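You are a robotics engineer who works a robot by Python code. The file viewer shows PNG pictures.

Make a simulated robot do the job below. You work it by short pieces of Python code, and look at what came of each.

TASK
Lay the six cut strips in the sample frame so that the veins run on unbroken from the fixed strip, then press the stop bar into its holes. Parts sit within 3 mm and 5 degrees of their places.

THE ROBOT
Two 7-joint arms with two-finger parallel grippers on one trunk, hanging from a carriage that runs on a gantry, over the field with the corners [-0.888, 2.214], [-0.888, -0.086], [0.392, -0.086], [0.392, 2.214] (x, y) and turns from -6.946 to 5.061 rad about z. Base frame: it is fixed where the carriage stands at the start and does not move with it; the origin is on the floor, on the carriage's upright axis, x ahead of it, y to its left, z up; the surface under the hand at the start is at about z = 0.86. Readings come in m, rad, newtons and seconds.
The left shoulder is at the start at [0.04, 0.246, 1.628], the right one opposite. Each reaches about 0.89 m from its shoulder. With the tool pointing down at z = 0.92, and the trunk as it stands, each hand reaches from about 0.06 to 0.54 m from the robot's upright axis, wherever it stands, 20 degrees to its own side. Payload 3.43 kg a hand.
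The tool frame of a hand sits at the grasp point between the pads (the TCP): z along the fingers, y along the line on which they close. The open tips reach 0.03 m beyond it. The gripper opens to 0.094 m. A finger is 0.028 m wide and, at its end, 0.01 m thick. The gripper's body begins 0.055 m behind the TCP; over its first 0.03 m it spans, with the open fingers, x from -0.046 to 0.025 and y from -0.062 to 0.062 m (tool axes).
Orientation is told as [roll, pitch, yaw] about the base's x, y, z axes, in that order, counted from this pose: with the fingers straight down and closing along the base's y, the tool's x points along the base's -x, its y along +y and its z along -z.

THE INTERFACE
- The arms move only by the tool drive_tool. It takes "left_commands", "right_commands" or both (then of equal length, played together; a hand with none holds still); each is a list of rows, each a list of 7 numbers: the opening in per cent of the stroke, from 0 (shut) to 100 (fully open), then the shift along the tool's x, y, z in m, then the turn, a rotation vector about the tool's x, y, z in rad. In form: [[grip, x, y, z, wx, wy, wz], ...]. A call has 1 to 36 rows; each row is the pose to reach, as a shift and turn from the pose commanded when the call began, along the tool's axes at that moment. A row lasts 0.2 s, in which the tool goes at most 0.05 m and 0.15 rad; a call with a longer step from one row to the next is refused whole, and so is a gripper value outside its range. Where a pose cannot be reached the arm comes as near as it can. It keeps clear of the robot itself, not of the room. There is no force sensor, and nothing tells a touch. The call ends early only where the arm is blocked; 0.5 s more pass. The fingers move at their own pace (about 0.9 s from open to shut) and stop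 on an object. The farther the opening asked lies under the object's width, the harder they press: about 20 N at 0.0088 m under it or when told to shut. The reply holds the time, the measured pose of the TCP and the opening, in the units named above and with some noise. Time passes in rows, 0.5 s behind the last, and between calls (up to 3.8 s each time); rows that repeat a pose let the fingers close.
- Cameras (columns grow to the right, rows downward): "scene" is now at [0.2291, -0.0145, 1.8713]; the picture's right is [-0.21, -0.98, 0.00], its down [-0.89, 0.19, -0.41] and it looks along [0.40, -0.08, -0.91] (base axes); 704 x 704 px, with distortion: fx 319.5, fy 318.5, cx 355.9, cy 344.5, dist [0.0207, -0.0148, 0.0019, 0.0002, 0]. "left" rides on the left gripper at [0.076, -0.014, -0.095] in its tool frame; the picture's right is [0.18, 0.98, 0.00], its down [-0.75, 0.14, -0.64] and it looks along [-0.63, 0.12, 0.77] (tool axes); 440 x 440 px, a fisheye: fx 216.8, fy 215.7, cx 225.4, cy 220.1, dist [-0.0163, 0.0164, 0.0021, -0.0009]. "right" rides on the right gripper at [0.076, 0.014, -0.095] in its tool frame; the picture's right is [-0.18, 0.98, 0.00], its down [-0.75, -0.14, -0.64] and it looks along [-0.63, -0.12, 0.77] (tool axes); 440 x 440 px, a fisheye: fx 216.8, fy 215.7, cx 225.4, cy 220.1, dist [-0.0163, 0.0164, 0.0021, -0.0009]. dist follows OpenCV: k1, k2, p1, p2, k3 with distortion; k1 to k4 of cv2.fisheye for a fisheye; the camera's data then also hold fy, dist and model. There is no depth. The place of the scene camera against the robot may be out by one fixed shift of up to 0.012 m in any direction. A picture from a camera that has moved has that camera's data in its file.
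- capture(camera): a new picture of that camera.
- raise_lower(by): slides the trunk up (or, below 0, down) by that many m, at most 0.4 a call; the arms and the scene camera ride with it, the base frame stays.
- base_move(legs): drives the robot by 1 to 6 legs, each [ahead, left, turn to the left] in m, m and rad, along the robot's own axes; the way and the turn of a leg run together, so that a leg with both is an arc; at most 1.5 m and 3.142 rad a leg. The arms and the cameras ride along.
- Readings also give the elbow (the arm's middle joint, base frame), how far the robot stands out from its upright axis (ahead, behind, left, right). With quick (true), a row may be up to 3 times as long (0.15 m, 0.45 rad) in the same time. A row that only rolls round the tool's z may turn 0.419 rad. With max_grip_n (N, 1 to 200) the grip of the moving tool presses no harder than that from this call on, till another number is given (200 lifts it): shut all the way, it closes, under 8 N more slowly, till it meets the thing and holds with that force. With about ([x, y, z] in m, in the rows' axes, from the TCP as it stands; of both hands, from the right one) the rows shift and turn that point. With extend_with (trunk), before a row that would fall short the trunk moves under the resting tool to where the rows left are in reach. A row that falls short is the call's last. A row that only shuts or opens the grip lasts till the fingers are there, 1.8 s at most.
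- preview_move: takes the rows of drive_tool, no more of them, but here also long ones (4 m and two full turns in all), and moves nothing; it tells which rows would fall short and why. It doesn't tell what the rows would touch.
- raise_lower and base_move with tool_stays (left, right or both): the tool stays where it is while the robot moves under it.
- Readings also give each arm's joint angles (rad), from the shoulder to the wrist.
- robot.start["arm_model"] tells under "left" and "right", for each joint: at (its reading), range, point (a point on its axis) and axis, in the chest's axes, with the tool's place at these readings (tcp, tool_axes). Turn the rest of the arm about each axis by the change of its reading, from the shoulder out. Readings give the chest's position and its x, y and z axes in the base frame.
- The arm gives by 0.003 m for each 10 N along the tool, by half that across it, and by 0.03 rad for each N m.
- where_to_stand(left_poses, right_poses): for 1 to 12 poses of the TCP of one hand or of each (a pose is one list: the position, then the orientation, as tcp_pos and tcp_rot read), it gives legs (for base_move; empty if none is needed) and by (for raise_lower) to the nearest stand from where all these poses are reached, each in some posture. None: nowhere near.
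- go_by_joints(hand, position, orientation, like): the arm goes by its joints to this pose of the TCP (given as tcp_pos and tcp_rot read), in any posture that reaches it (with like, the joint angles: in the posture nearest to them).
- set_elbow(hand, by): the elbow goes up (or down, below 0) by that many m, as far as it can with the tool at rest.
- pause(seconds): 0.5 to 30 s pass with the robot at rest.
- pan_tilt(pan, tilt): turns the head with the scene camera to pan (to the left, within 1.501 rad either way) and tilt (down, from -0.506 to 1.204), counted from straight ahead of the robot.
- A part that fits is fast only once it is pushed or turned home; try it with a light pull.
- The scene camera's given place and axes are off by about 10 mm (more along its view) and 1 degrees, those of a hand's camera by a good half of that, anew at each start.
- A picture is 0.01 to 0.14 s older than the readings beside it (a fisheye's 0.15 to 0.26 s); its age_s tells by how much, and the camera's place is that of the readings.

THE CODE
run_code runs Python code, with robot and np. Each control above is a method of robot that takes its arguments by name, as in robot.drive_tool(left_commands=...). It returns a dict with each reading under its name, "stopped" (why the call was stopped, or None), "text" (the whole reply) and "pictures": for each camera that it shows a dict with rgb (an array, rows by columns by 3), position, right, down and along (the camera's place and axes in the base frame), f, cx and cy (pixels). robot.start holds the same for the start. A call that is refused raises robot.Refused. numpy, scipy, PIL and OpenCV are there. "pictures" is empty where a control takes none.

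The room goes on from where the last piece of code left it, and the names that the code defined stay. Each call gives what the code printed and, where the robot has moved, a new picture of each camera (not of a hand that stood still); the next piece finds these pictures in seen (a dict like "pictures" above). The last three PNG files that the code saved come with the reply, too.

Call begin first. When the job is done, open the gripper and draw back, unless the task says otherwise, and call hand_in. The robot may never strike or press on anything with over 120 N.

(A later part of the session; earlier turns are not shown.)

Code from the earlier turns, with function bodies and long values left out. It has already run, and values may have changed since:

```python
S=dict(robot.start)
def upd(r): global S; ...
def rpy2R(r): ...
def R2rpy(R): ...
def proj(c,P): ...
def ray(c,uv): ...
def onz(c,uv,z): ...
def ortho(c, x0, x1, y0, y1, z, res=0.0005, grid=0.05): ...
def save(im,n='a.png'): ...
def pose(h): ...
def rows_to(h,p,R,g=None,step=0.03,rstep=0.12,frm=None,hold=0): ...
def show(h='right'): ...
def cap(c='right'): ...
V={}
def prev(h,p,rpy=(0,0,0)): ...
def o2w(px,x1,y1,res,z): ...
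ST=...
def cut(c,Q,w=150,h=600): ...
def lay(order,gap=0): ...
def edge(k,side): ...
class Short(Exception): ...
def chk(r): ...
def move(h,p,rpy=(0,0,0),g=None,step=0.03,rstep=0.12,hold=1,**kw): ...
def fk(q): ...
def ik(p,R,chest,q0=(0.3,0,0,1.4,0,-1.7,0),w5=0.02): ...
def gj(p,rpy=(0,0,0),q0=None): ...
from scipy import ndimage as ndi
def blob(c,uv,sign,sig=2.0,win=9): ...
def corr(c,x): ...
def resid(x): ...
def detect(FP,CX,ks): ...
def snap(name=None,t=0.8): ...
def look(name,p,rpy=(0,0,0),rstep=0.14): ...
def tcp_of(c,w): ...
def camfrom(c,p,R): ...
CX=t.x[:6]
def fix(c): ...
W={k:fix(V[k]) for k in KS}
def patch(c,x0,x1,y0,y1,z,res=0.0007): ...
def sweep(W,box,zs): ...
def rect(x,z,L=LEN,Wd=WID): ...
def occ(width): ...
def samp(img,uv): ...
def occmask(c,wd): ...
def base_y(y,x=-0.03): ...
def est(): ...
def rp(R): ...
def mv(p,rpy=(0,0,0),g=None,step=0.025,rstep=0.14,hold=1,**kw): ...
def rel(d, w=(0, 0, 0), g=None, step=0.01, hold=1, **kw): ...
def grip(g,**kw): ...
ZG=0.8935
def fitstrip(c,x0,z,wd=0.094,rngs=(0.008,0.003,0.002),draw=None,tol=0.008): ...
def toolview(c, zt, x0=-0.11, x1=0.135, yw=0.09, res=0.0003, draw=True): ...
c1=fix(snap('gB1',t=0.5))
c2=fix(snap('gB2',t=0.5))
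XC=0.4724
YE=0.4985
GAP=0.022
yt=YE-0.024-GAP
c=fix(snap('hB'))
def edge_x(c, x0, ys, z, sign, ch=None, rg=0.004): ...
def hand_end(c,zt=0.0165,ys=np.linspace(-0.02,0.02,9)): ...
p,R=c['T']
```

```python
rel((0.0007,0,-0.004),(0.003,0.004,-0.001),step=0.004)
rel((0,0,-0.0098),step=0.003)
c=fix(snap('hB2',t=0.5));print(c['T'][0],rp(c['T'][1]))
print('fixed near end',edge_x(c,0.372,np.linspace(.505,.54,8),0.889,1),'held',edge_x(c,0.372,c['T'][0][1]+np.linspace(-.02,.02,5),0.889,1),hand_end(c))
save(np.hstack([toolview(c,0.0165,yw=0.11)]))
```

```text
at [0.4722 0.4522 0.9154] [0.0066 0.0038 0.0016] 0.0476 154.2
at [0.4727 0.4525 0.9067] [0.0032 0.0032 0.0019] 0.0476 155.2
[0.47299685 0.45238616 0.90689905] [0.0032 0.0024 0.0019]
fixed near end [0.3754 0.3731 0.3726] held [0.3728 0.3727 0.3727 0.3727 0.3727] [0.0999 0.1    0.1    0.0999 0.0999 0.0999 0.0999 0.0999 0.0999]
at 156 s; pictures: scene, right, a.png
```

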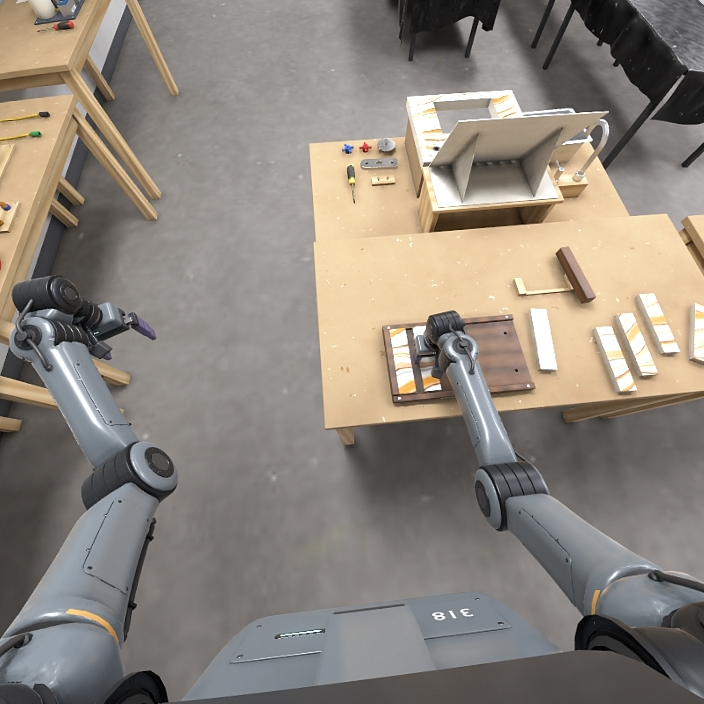

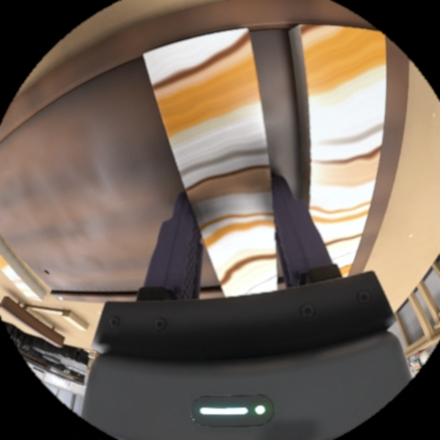

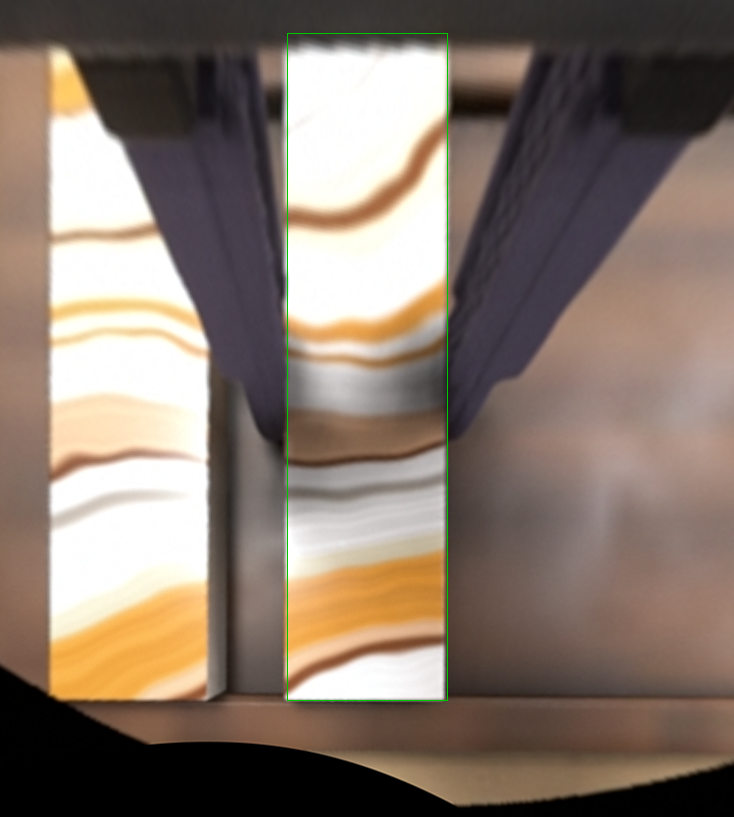

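```python
rel((0,0,-0.0016),hold=0)
grip(60)
rel((0,0,0.04),step=0.015,hold=0)
mv([XC,yt-0.024-0.014-0.009,0.945],(0,0,np.pi/2),g=100)
c=fix(snap('qB0',t=0.5));save(ortho(c,0.345,0.605,0.36,0.57,0.889,0.0003,0.02))
```

```text
at [0.4725 0.4524 0.9067] [-0.0002  0.0043  0.0019] 0.0476 156.2
width 0.0567
at [0.4724 0.4522 0.9433] [-0.0004  0.0037  0.0026] 0.0567 158.3
at [0.472  0.405  0.9448] [-0.0021 -0.004   1.5681] 0.0933 161.0
at 162 s; pictures: scene, right, a.png
```

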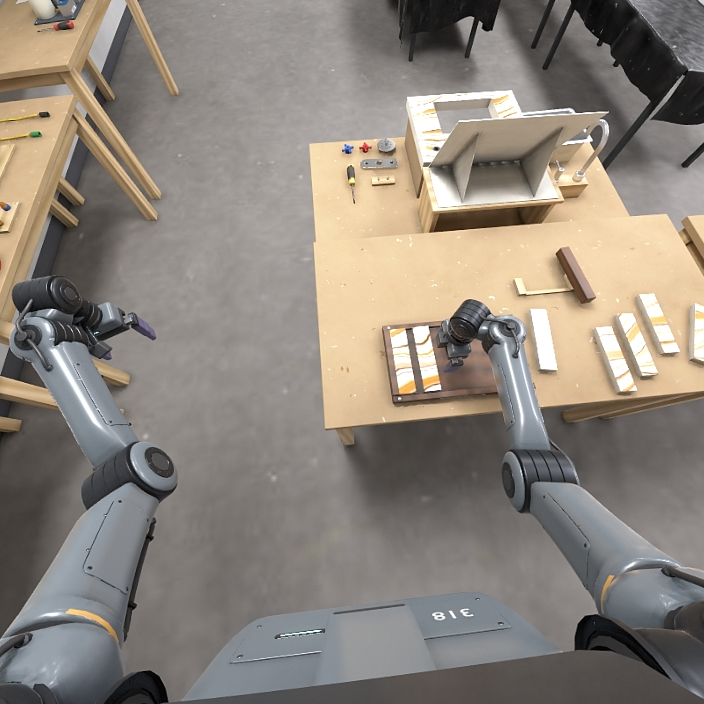

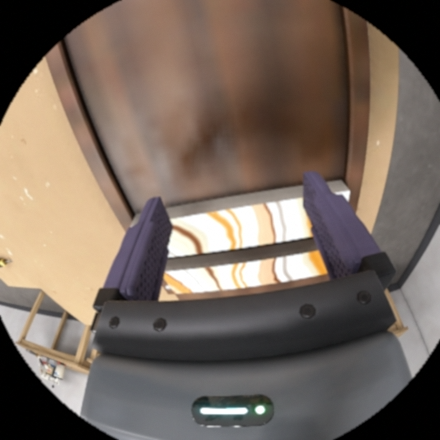

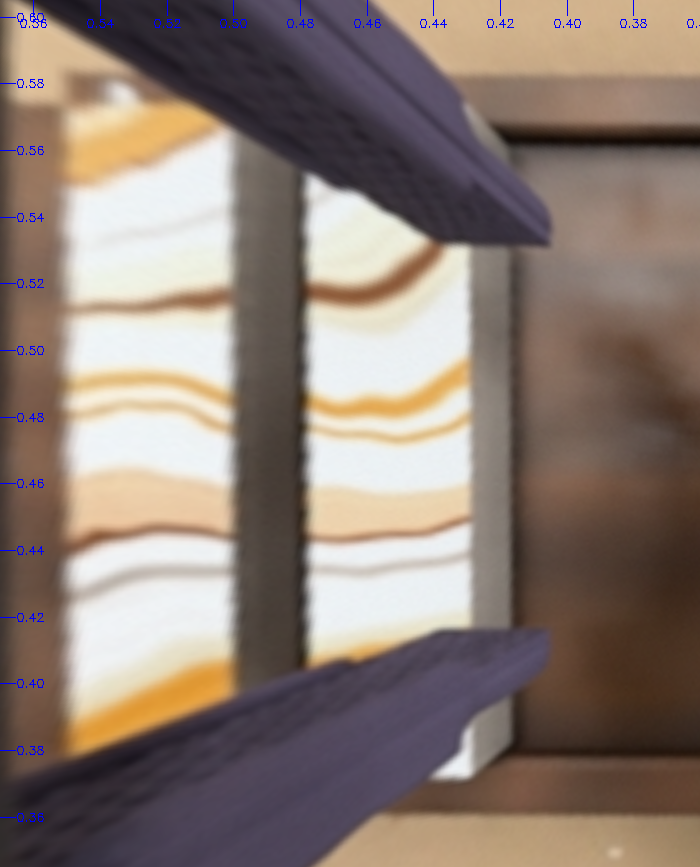

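```python
mv([XC,0.4055,0.9065],(0,0,np.pi/2),step=0.015)
p,R=est()
rel((0,YE-0.048-0.014+0.0015-p[1],0),step=0.004)
c=fix(snap('qB1',t=0.5));print(c['T'][0]);save(ortho(c,0.345,0.605,0.36,0.57,0.889,0.0003,0.02))
```

```text
at [0.4735 0.406  0.9067] [-0.0006 -0.0033  1.5662] 0.0933 162.7
at [0.4732 0.4371 0.9069] [-0.0007 -0.0007  1.569 ] 0.0933 164.9
[0.47309685 0.43741618 0.90683323]
at 165 s; pictures: scene, right, a.png
```

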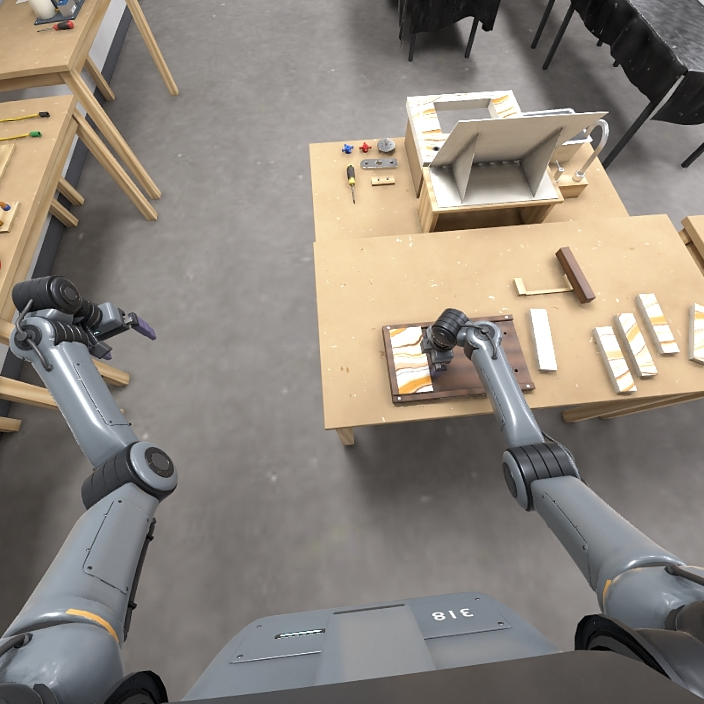

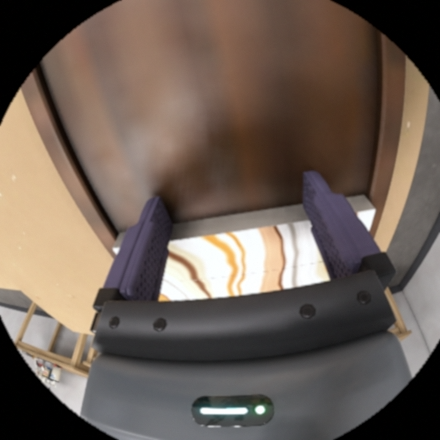

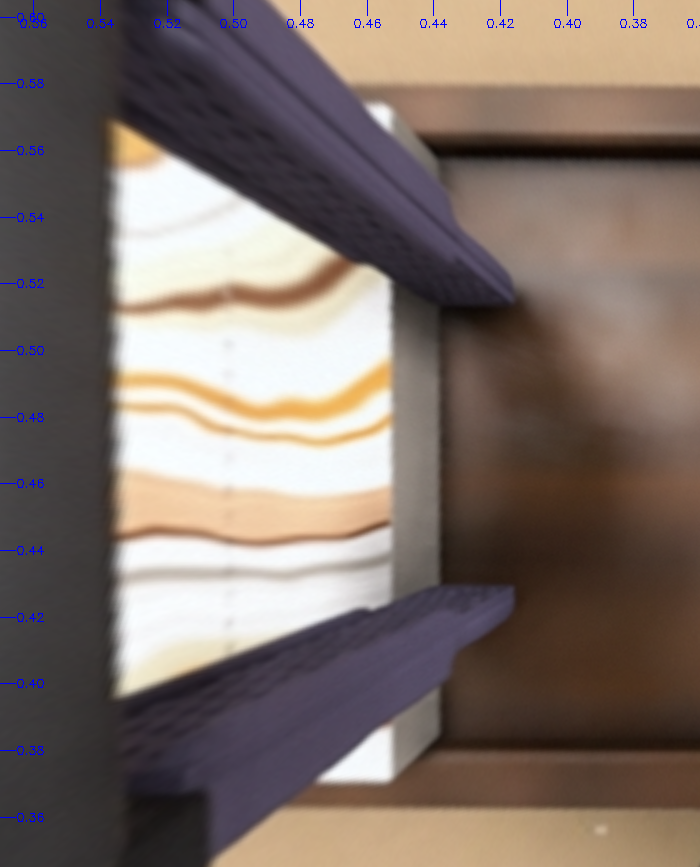

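```python
rel((0,0.001,0),hold=0)
rel((0,-0.008,0),step=0.004,hold=0)
rel((0,0,0.06),step=0.02,hold=0)
base_y(-0.08,-0.04)
def hover(x0,name,z=0.97):
    mv([x0[0]+0.01*np.cos(x0[2]),x0[1]+0.01*np.sin(x0[2]),z],(0,0,x0[2]),g=100)
    c=fix(snap(name));print(S['right_joint angles'])
    return fitstrip(c,x0,0.877,draw='a.png')
cc=corr(V['r2'],CX);Q=onz(cc,proj(V['r2'],ST['F'][1]),0.877);d=Q[0]+Q[1]-Q[2]-Q[3]
xF0=(*Q.mean(0)[:2],np.arctan2(d[1],d[0])+np.pi);print(xF0)
xF=hover(xF0,'pF')
```

```text
at [0.4734 0.4372 0.9065] [-0.0002  0.0022  1.5707] 0.0933 165.9
at [0.4735 0.4307 0.9074] [-0.0012 -0.0018  1.5687] 0.0933 166.5
at [0.4739 0.4321 0.9668] [-0.0017 -0.0034  1.5676] 0.0933 167.5
base [-0.0361, -0.0778, 1.509]
(np.float64(0.47471566934271014), np.float64(-0.4047409777571428), np.float64(2.652653854455706))
at [ 0.4657 -0.4007  0.969 ] [-0.003 -0.002  2.654] 0.0933 173.8
[0.363, 0.195, 0.194, 1.138, -1.257, -1.454, -1.641]
fit [ 0.4728 -0.4037  2.645   0.196   0.0481] [10, 32, 7, 29]
Traceback (most recent call last):
  File "code35", line 12, in <module>
    xF=hover(xF0,'pF')
  File "code35", line 9, in hover
    return fitstrip(c,x0,0.877,draw='a.png')
  File "code27", line 31, in fitstrip
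    assert np.hypot(*(x[:2]-xi[:2]))<tol and abs(x[2]-xi[2])<0.06 and abs(x[3]-LEN)<0.003 and abs(x[4]-WID)<0.002,'fit far off'
           ^^^^^^^^^^^^^^^^^^^^^^^^^^^^^^^^^^^^^^^^^^^^^^^^^^^^^^^^^^^^^^^^^^^^^^^^^^^^^^^^^^^^^^^^^^^^^^^^^^^^^^
AssertionError: fit far off
at 175 s; pictures: scene, right, left, a.png
```

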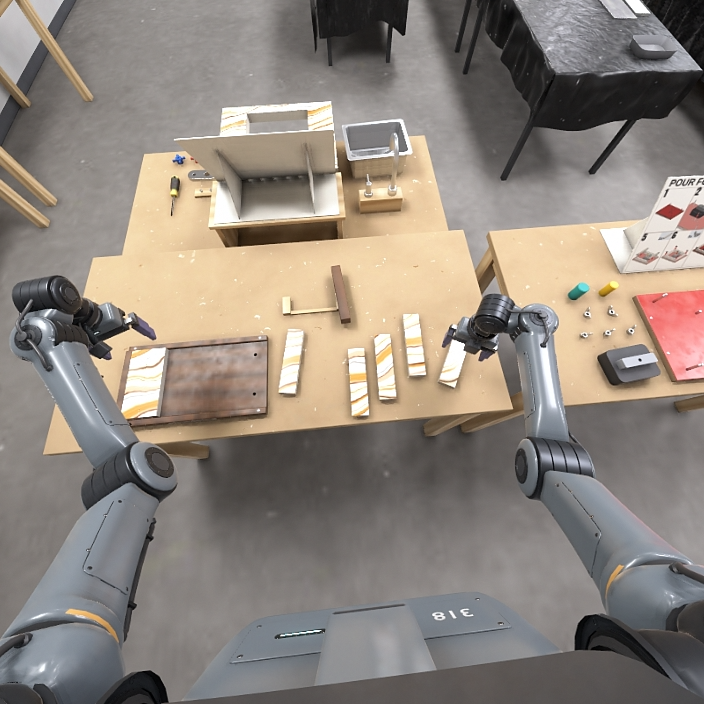

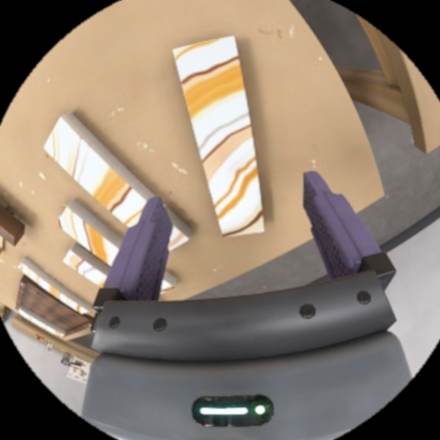

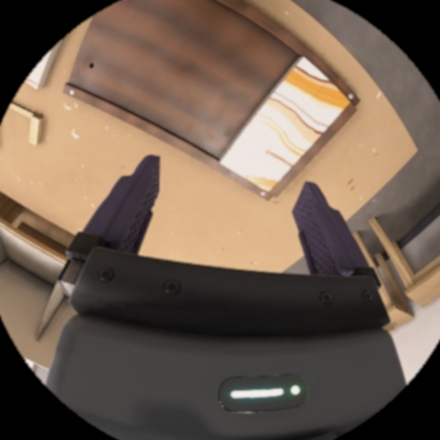

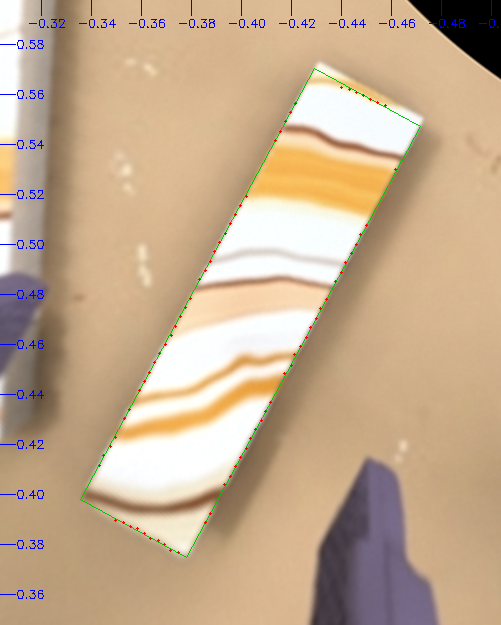

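```python
xF=np.array([0.4741,-0.4044,2.645])
def down(x,g=72):
    mv([x[0],x[1],0.925],(0,0,x[2]),g=g)
    mv([x[0],x[1],ZG],(0,0,x[2]),step=0.012)
    c=fix(snap(t=0.5));save(toolview(c,c['T'][0][2]-0.877));print(hand_end(c,c['T'][0][2]-0.877));return c
c=down(xF)
```

```text
at [ 0.475  -0.4047  0.9258] [-0.0023 -0.0013  2.651 ] 0.0673 175.7
at [ 0.4739 -0.4033  0.8921] [0.0028 0.0014 2.6441] 0.0673 176.8
[0.1009 0.1008 0.1009 0.0973 0.0975 0.0977 0.0988 0.1006 0.1008]
at 177 s; pictures: scene, right, a.png
```

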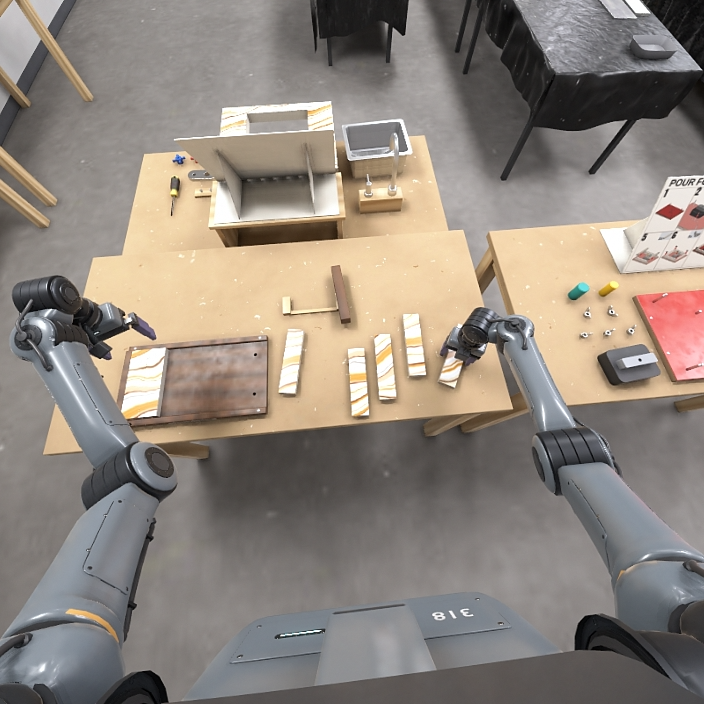

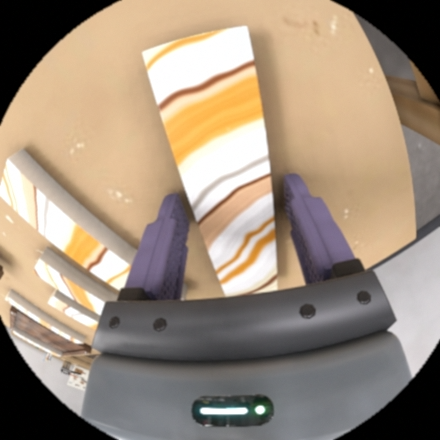

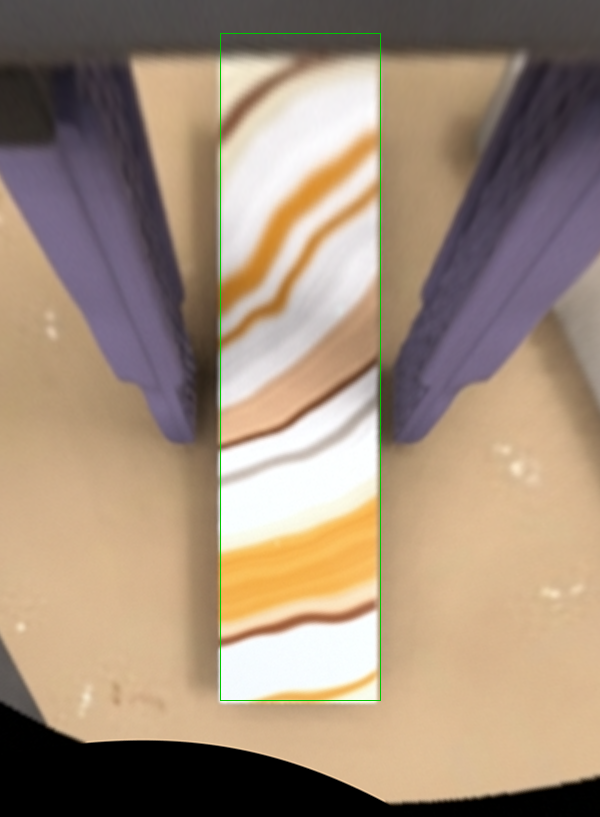

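```python
H={}
def take(lift=0.06):
    grip(0);assert 0.045<S['right_width']<0.05
    c=fix(snap(t=0.5));H['zt']=c['T'][0][2]-0.877;H['rpy']=rp(c['T'][1])
    rel((0,0,lift),step=0.015)
    c=fix(snap(t=0.5));e=hand_end(c,H['zt']);H['end']=float(np.sort(e)[-3]);print(H,e)
def carry(k):
    # k strips are in already
    H['ye']=YE-0.048*k;H['yt']=H['ye']-0.024-GAP
    p,R=est();mv([XC,p[1],0.955],(0,0,0),rstep=0.12)
    base_y(H['yt']+0.236,-0.03)
    mv([XC+H['end']-0.1,H['yt'],0.889+H['zt']+0.0135],(0,0,0),step=0.015)
    return compare()
def compare():
    c=fix(snap(t=0.6));p,R=c['T'];print(p.round(4),rp(R))
    nb=edge_x(c,0.372,H['ye']+np.linspace(.005,.043,9),0.889,1,rg=0.003)
    e=hand_end(c,H['zt']);me=(p+R@[np.sort(e)[-3],0,H['zt']+0.018])
    print('neighbour end',nb,'held end',me.round(4),e)
    save(np.hstack([toolview(c,H['zt'],yw=0.11),toolview(c,p[2]-0.879,yw=0.11)]))
    return c
take();c=carry(1)
```

```text
width 0.0474
at [ 0.4739 -0.4027  0.9529] [0.004  0.0018 2.637 ] 0.0474 181.1
{'zt': np.float64(0.015584370857591678), 'rpy': array([0.0034, 0.0022, 2.6373]), 'end': 0.1007} [0.1007 0.1008 0.0964 0.0974 0.0975 0.0978 0.099  0.1007 0.1009]
at [ 0.4727 -0.4023  0.9556] [-0.003   0.0028 -0.001 ] 0.0474 186.7
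base [-0.0323, 0.6408, 1.5085]
at [0.4721 0.4048 0.9169] [-0.0024  0.0035  0.0029] 0.0474 193.3
[0.4715 0.4047 0.9164] [-0.0025  0.0044  0.003 ]
neighbour end [0.372  0.372  0.372  0.3719 0.372  0.372 ] held end [0.3705 0.4043 0.8833] [0.1006 0.1007 0.1008 0.1009 0.1009 0.1009 0.1009 0.1008 0.1009]
at 194 s; pictures: scene, right, left, a.png
```

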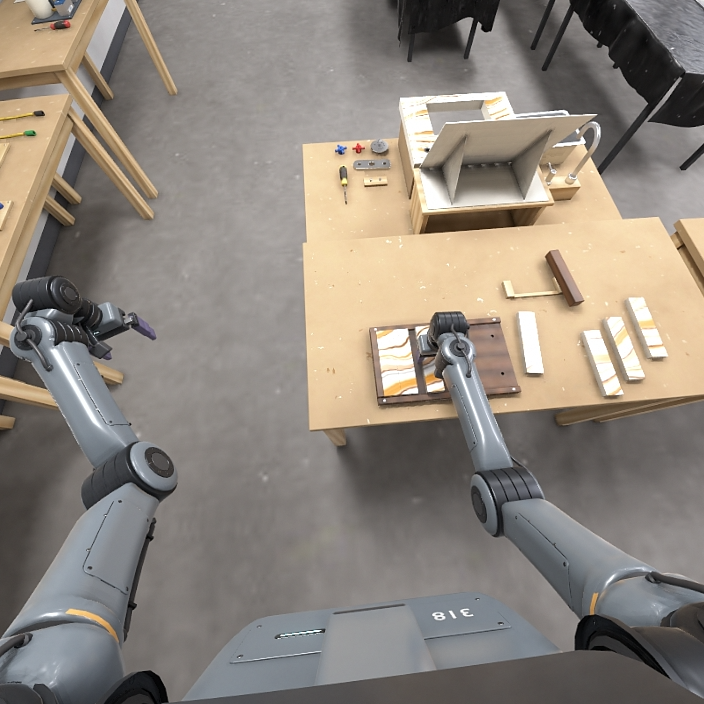

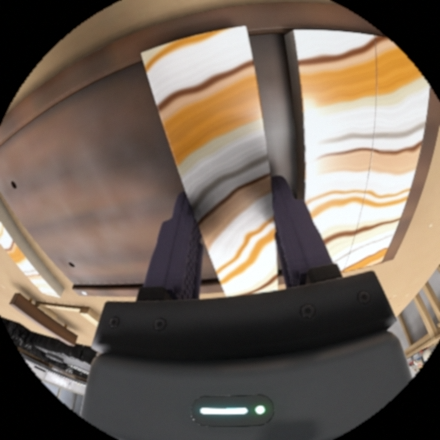

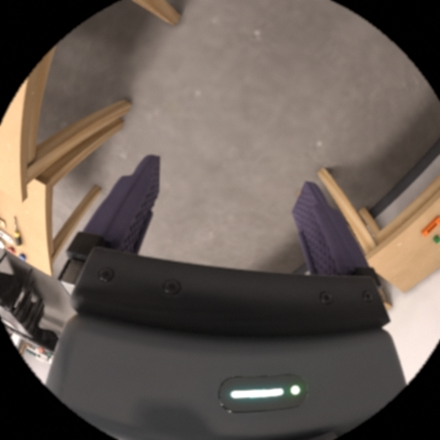

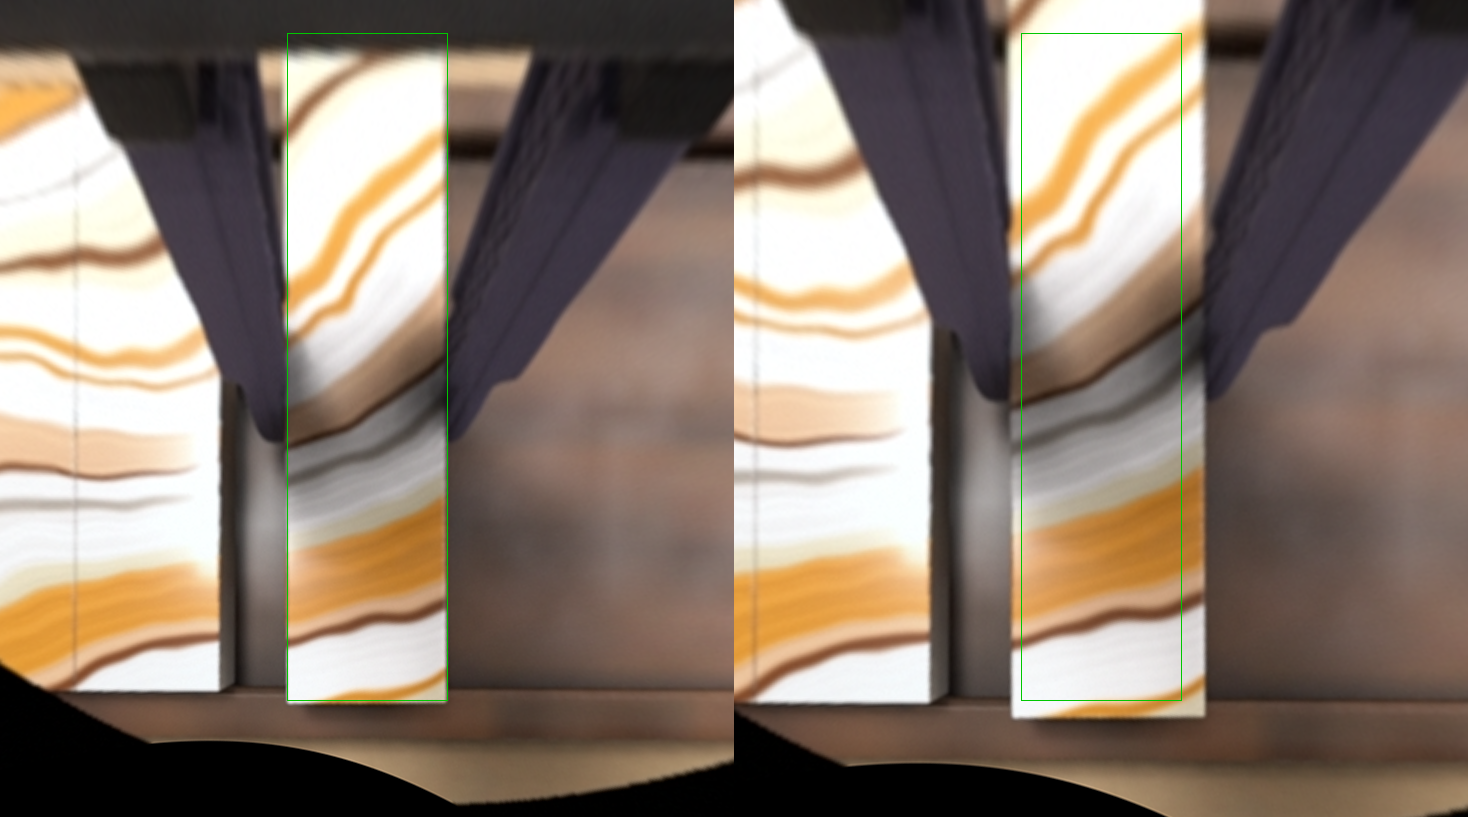

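```python
def compare(draw=True):
    c=fix(snap(t=0.6));p,R=c['T'];print(p.round(4),rp(R))
    nb=edge_x(c,0.372,H['ye']+np.linspace(.005,.043,9),0.889,1,rg=0.003)
    e=hand_end(c,H['zt']);me=(p+R@[np.sort(e)[-3],0,H['zt']+0.018])
    print('neighbour end',nb,'held end',me.round(4),e)
    H['dx']=float(np.sort(nb)[1]-me[0]);H['p']=p;H['R']=R
    if draw: save(np.hstack([toolview(c,H['zt'],yw=0.11),toolview(c,p[2]-0.879,yw=0.11)]))
    return c
def lower():
    for i in range(3):
        compare(False)
        assert abs(H['dx'])<0.004
        if abs(H['dx'])<0.0006: break
        rel((H['dx'],0,0))
    assert abs(H['dx'])<0.0009
    rel((H['dx']*0.5,0,0.889+H['zt']-0.0003-H['p'][2]),step=0.003)
    return compare()
c=lower()
```

```text
[0.472  0.4047 0.9168] [-0.0025  0.0036  0.003 ]
neighbour end [0.3725 0.3725 0.3724 0.3724 0.3725 0.3724] held end [0.371  0.4043 0.8836] [0.1006 0.1008 0.1008 0.1009 0.1009 0.1009 0.1009 0.1008 0.1009]
at [0.4741 0.4045 0.9179] [-0.0026  0.0043  0.0018] 0.0474 195.1
[0.4743 0.4046 0.9182] [-0.0025  0.0035  0.0018]
neighbour end [0.3724 0.3724 0.3724 0.3724 0.3724] held end [0.3732 0.4043 0.8849] [0.1006 0.1007 0.1008 0.1009 0.1009 0.1009 0.1009 0.1008 0.1009]
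at [0.4729 0.4044 0.9183] [-0.0027  0.004   0.0023] 0.0474 196.2
[0.473  0.4043 0.9182] [-0.0027  0.0041  0.0023]
neighbour end [0.3722 0.3723 0.3722 0.3723 0.3723 0.3723] held end [0.3719 0.404  0.885 ] [0.1006 0.1007 0.1008 0.1009 0.1009 0.1009 0.1009 0.1008 0.1009]
at [0.474  0.4041 0.9067] [0.0033 0.0054 0.0023] 0.0474 198.1
[0.4742 0.4041 0.9069] [0.0034 0.0046 0.0023]
neighbour end [0.3728 0.3727 0.3728] held end [0.3732 0.404  0.8738] [0.1006 0.1007 0.1008 0.1008 0.1007 0.1007 0.1008 0.1006 0.1008]
at 199 s; pictures: scene, right, a.png
```

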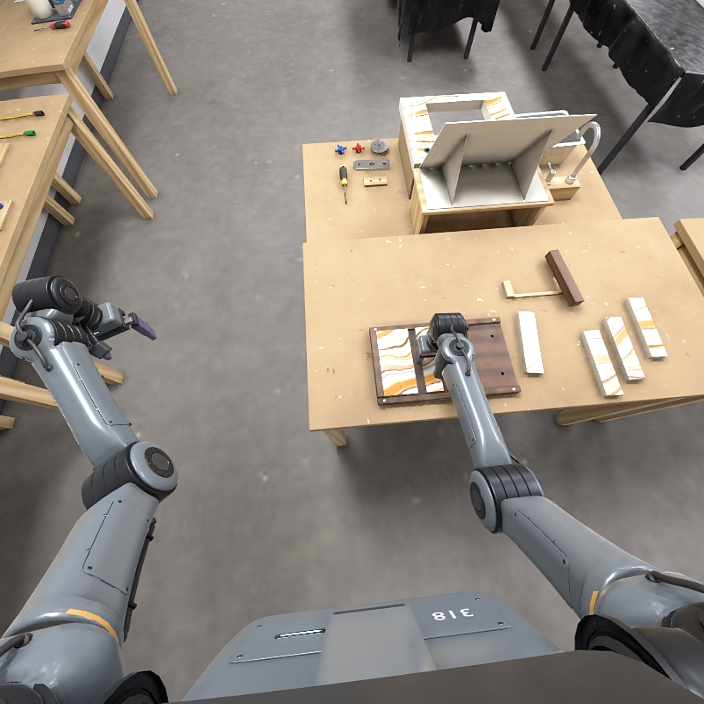

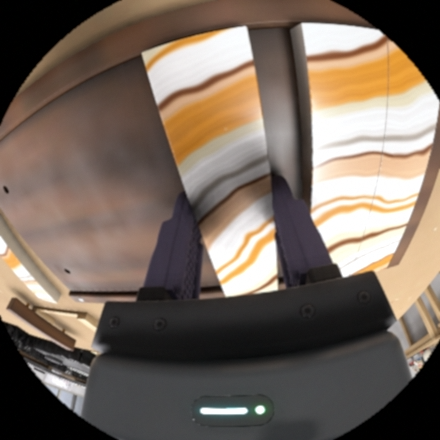

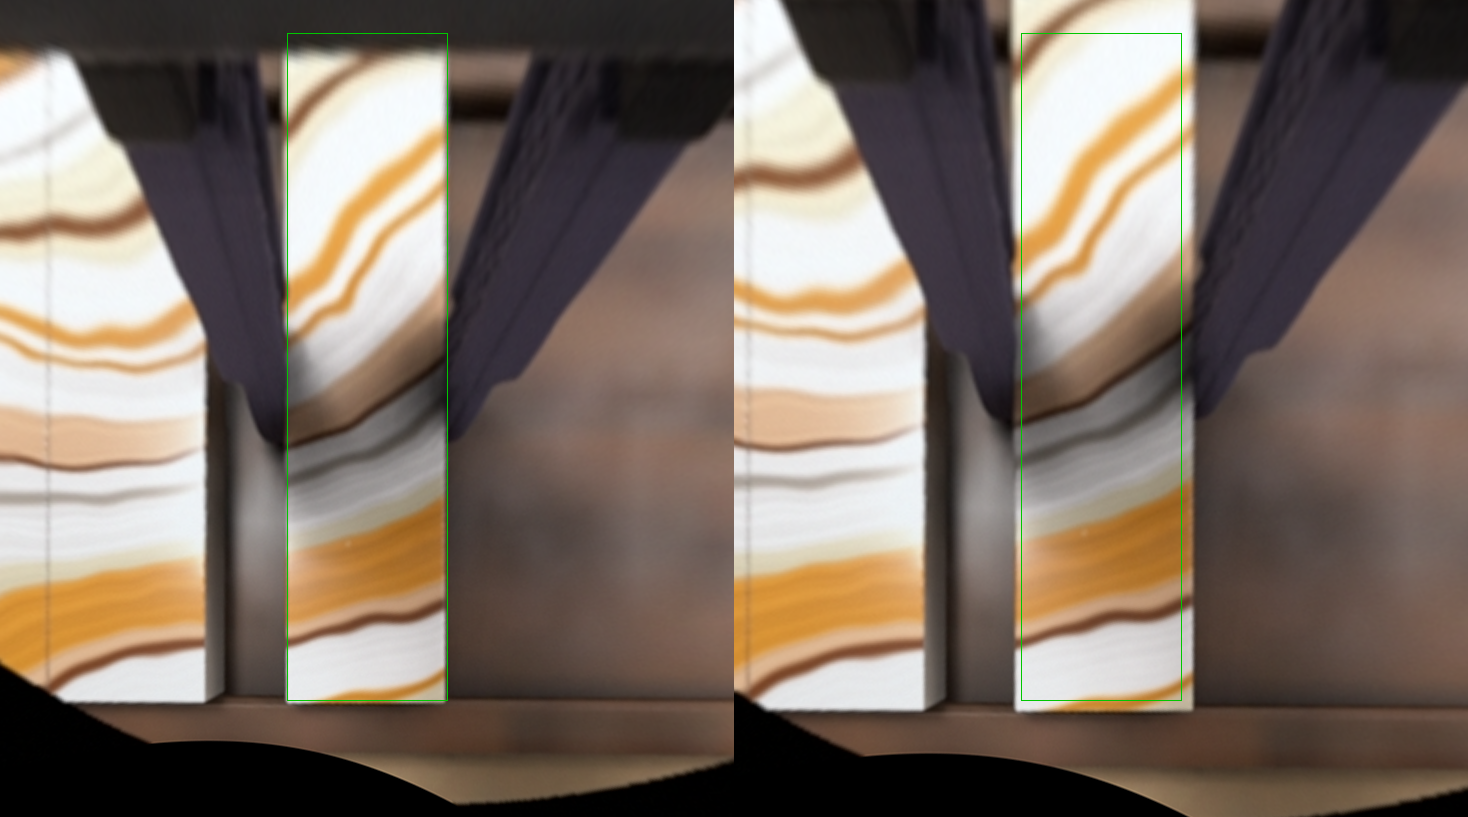

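```python
def release_push(over=0.0025):
    grip(60)
    rel((0,0,0.04),step=0.015,hold=0)
    y0=H['yt']-0.024-0.014-0.009
    mv([XC,y0,0.945],(0,0,np.pi/2),g=100)
    c0=fix(snap(t=0.5))
    mv([XC,y0,0.9075],(0,0,np.pi/2),step=0.015)
    p,R=est()
    rel((0,H['ye']-0.048-0.014+over-p[1],0),step=0.004)
    c=fix(snap(t=0.5));print('pushed to',c['T'][0].round(4),'nominal',H['ye']-0.062)
    rel((0,-0.009,0),step=0.0045,hold=0)
    rel((0,0,0.06),step=0.02,hold=0)
    save(np.hstack([ortho(k,0.345,0.605,H['ye']-0.1,H['ye']+0.1,0.890,0.0003,0.02) for k in(c0,c)]),'b.png')
release_push()
def prior(k,flip):
    v=ST[k][0];cc=corr(V[v],CX);Q=onz(cc,proj(V[v],ST[k][1]),0.877);d=Q[0]+Q[1]-Q[2]-Q[3]
    return np.array((*Q.mean(0)[:2],np.arctan2(d[1],d[0])+np.pi*flip))
xD0=prior('D',1);print(xD0)
base_y(0.10,-0.04)
print(robot.preview_move(right_commands=rows_to('right',[xD0[0]-.01,xD0[1],0.97],rpy2R((0,0,xD0[2]))))['text'])
```

```text
width 0.0563
at [0.4737 0.4028 0.944 ] [ 0.0022 -0.0027  0.002 ] 0.0568 200.8
at [0.4721 0.3594 0.9449] [0.0038 0.0055 1.5686] 0.0936 203.4
at [0.4726 0.3565 0.9086] [ 0.0034 -0.0038  1.5748] 0.0936 205.2
at [0.4727 0.3897 0.9076] [ 0.0025 -0.002   1.5731] 0.0935 207.3
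pushed to [0.4726 0.3901 0.9075] nominal 0.3885
at [0.4728 0.3826 0.9075] [ 0.0016 -0.0046  1.5762] 0.0936 208.8
at [0.473  0.3818 0.9683] [ 0.0009 -0.004   1.5767] 0.0936 209.8
[ 0.45905586 -0.18671494  3.09841343]
base [-0.0433, 0.1037, 1.5077]
every row is in reach
at 213 s; pictures: scene, right, left, b.png
```

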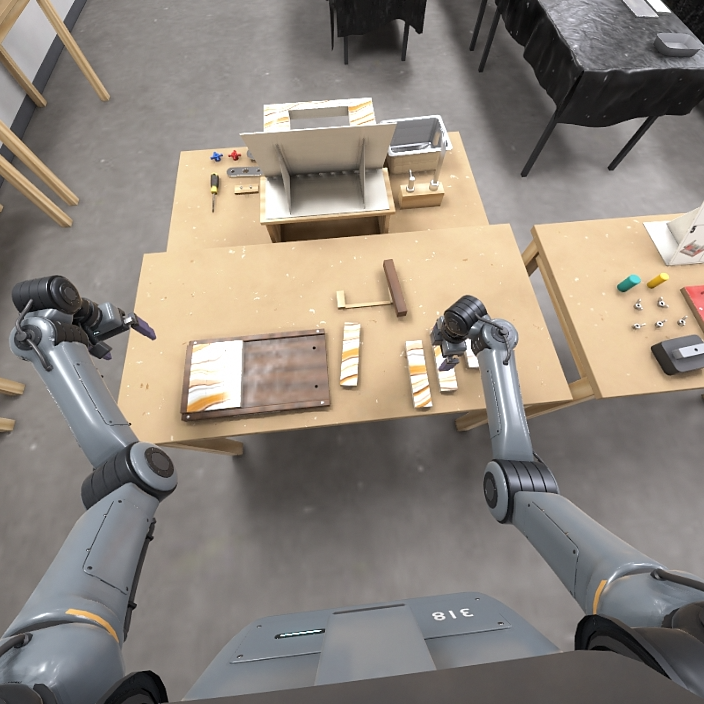

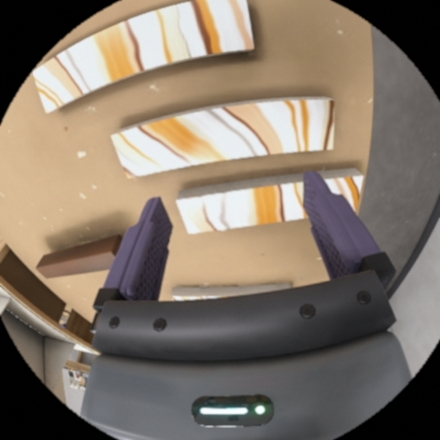

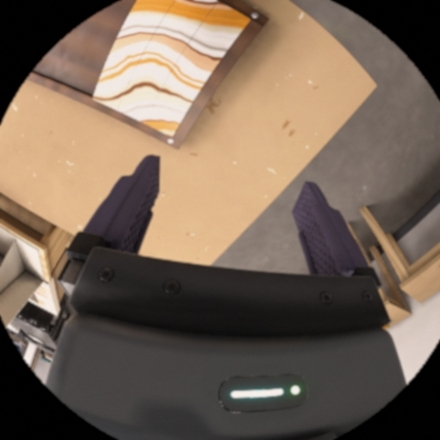

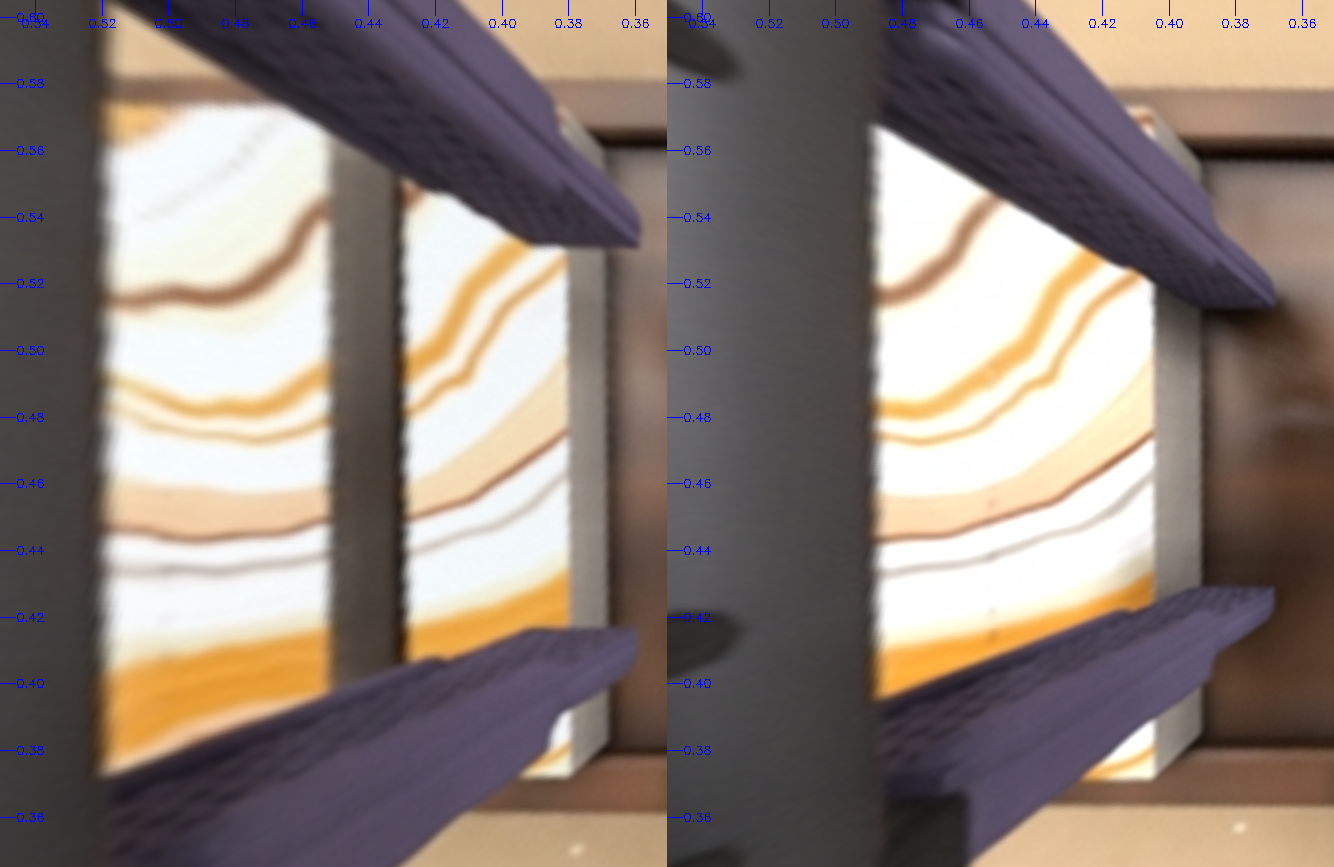

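```python
xD=hover(xD0,'pD')
```

```text
at [ 0.4497 -0.1862  0.97  ] [0.0026 0.0006 3.1039] 0.0936 215.8
[0.323, 0.11, 0.197, 1.22, -1.222, -1.531, -2.103]
fit [ 0.46   -0.1877  3.0956  0.1986  0.0479] [6, 27, 10, 24]
at 217 s; pictures: scene, right, a.png
```

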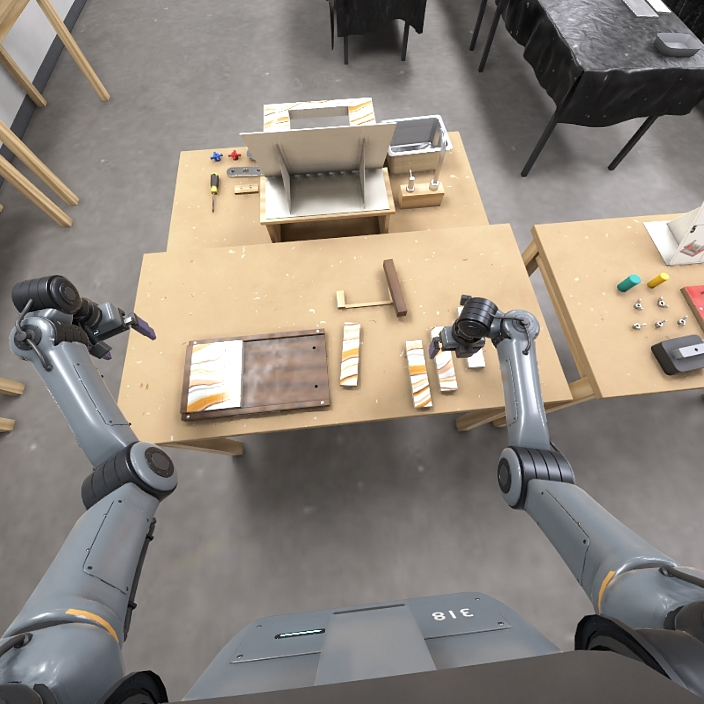

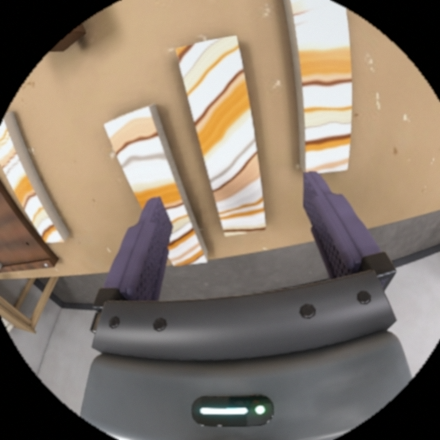

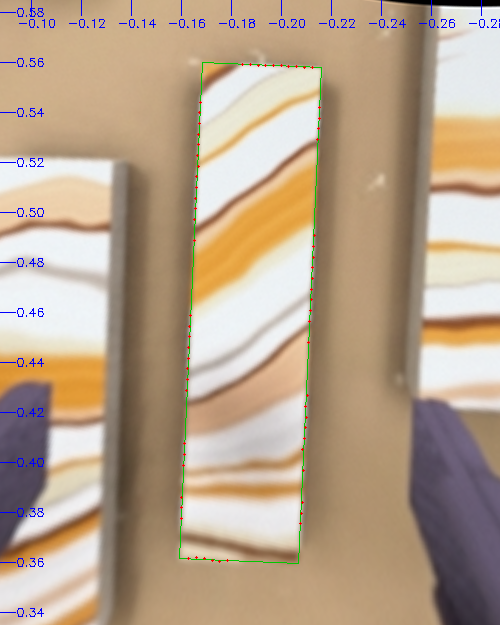

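```python
c=down(xD,g=70)
e=hand_end(c,c['T'][0][2]-0.877);assert abs(np.median(e)-0.1)<0.003 and abs(c['T'][0][2]-ZG)<0.0025
save(toolview(c,c['T'][0][2]-0.877),'b.png')
take();c=carry(2)
```

```text
at [ 0.4586 -0.1878  0.9252] [-0.0042 -0.0001  3.0924] 0.0655 217.6
at [ 0.4609 -0.1873  0.8929] [-0.0036 -0.      3.0925] 0.0655 219.1
[0.0989 0.0943 0.0969 0.099  0.099  0.099  0.0991 0.099  0.0991]
width 0.0474
at [ 0.4599 -0.1866  0.9533] [ 0.0024 -0.0013  3.0995] 0.0474 222.9
{'zt': np.float64(0.015311324049776753), 'rpy': array([ 0.0032, -0.0008,  3.0991]), 'end': 0.0989, 'ye': 0.4505, 'yt': 0.40449999999999997, 'dx': -0.00040816551503419785, 'p': array([0.47416091, 0.40407997, 0.90690607]), 'R': array([[-0.99998691, -0.00226674, -0.0045875 ],
       [-0.00228229,  0.99999166,  0.00338646],
       [ 0.00457979,  0.00339688, -0.99998374]])} [0.0983 0.0942 0.0964 0.099  0.0989 0.0989 0.0989 0.0988 0.0989]
at [ 0.4726 -0.1866  0.9551] [-0.003   0.0014 -0.0003] 0.0474 228.9
base [-0.0311, 0.5962, 1.5079]
at [0.4718 0.3549 0.9184] [-0.0041  0.002  -0.0011] 0.0474 234.5
[0.4717 0.355  0.918 ] [-0.0042  0.002  -0.0011]
neighbour end [0.3726 0.3726 0.3726 0.3727 0.3726 0.3727] held end [0.3726 0.3549 0.8849] [0.0989 0.099  0.0963 0.099  0.0989 0.0989 0.099  0.0988 0.0988]
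at 235 s; pictures: scene, right, left, b.png, a.png
```

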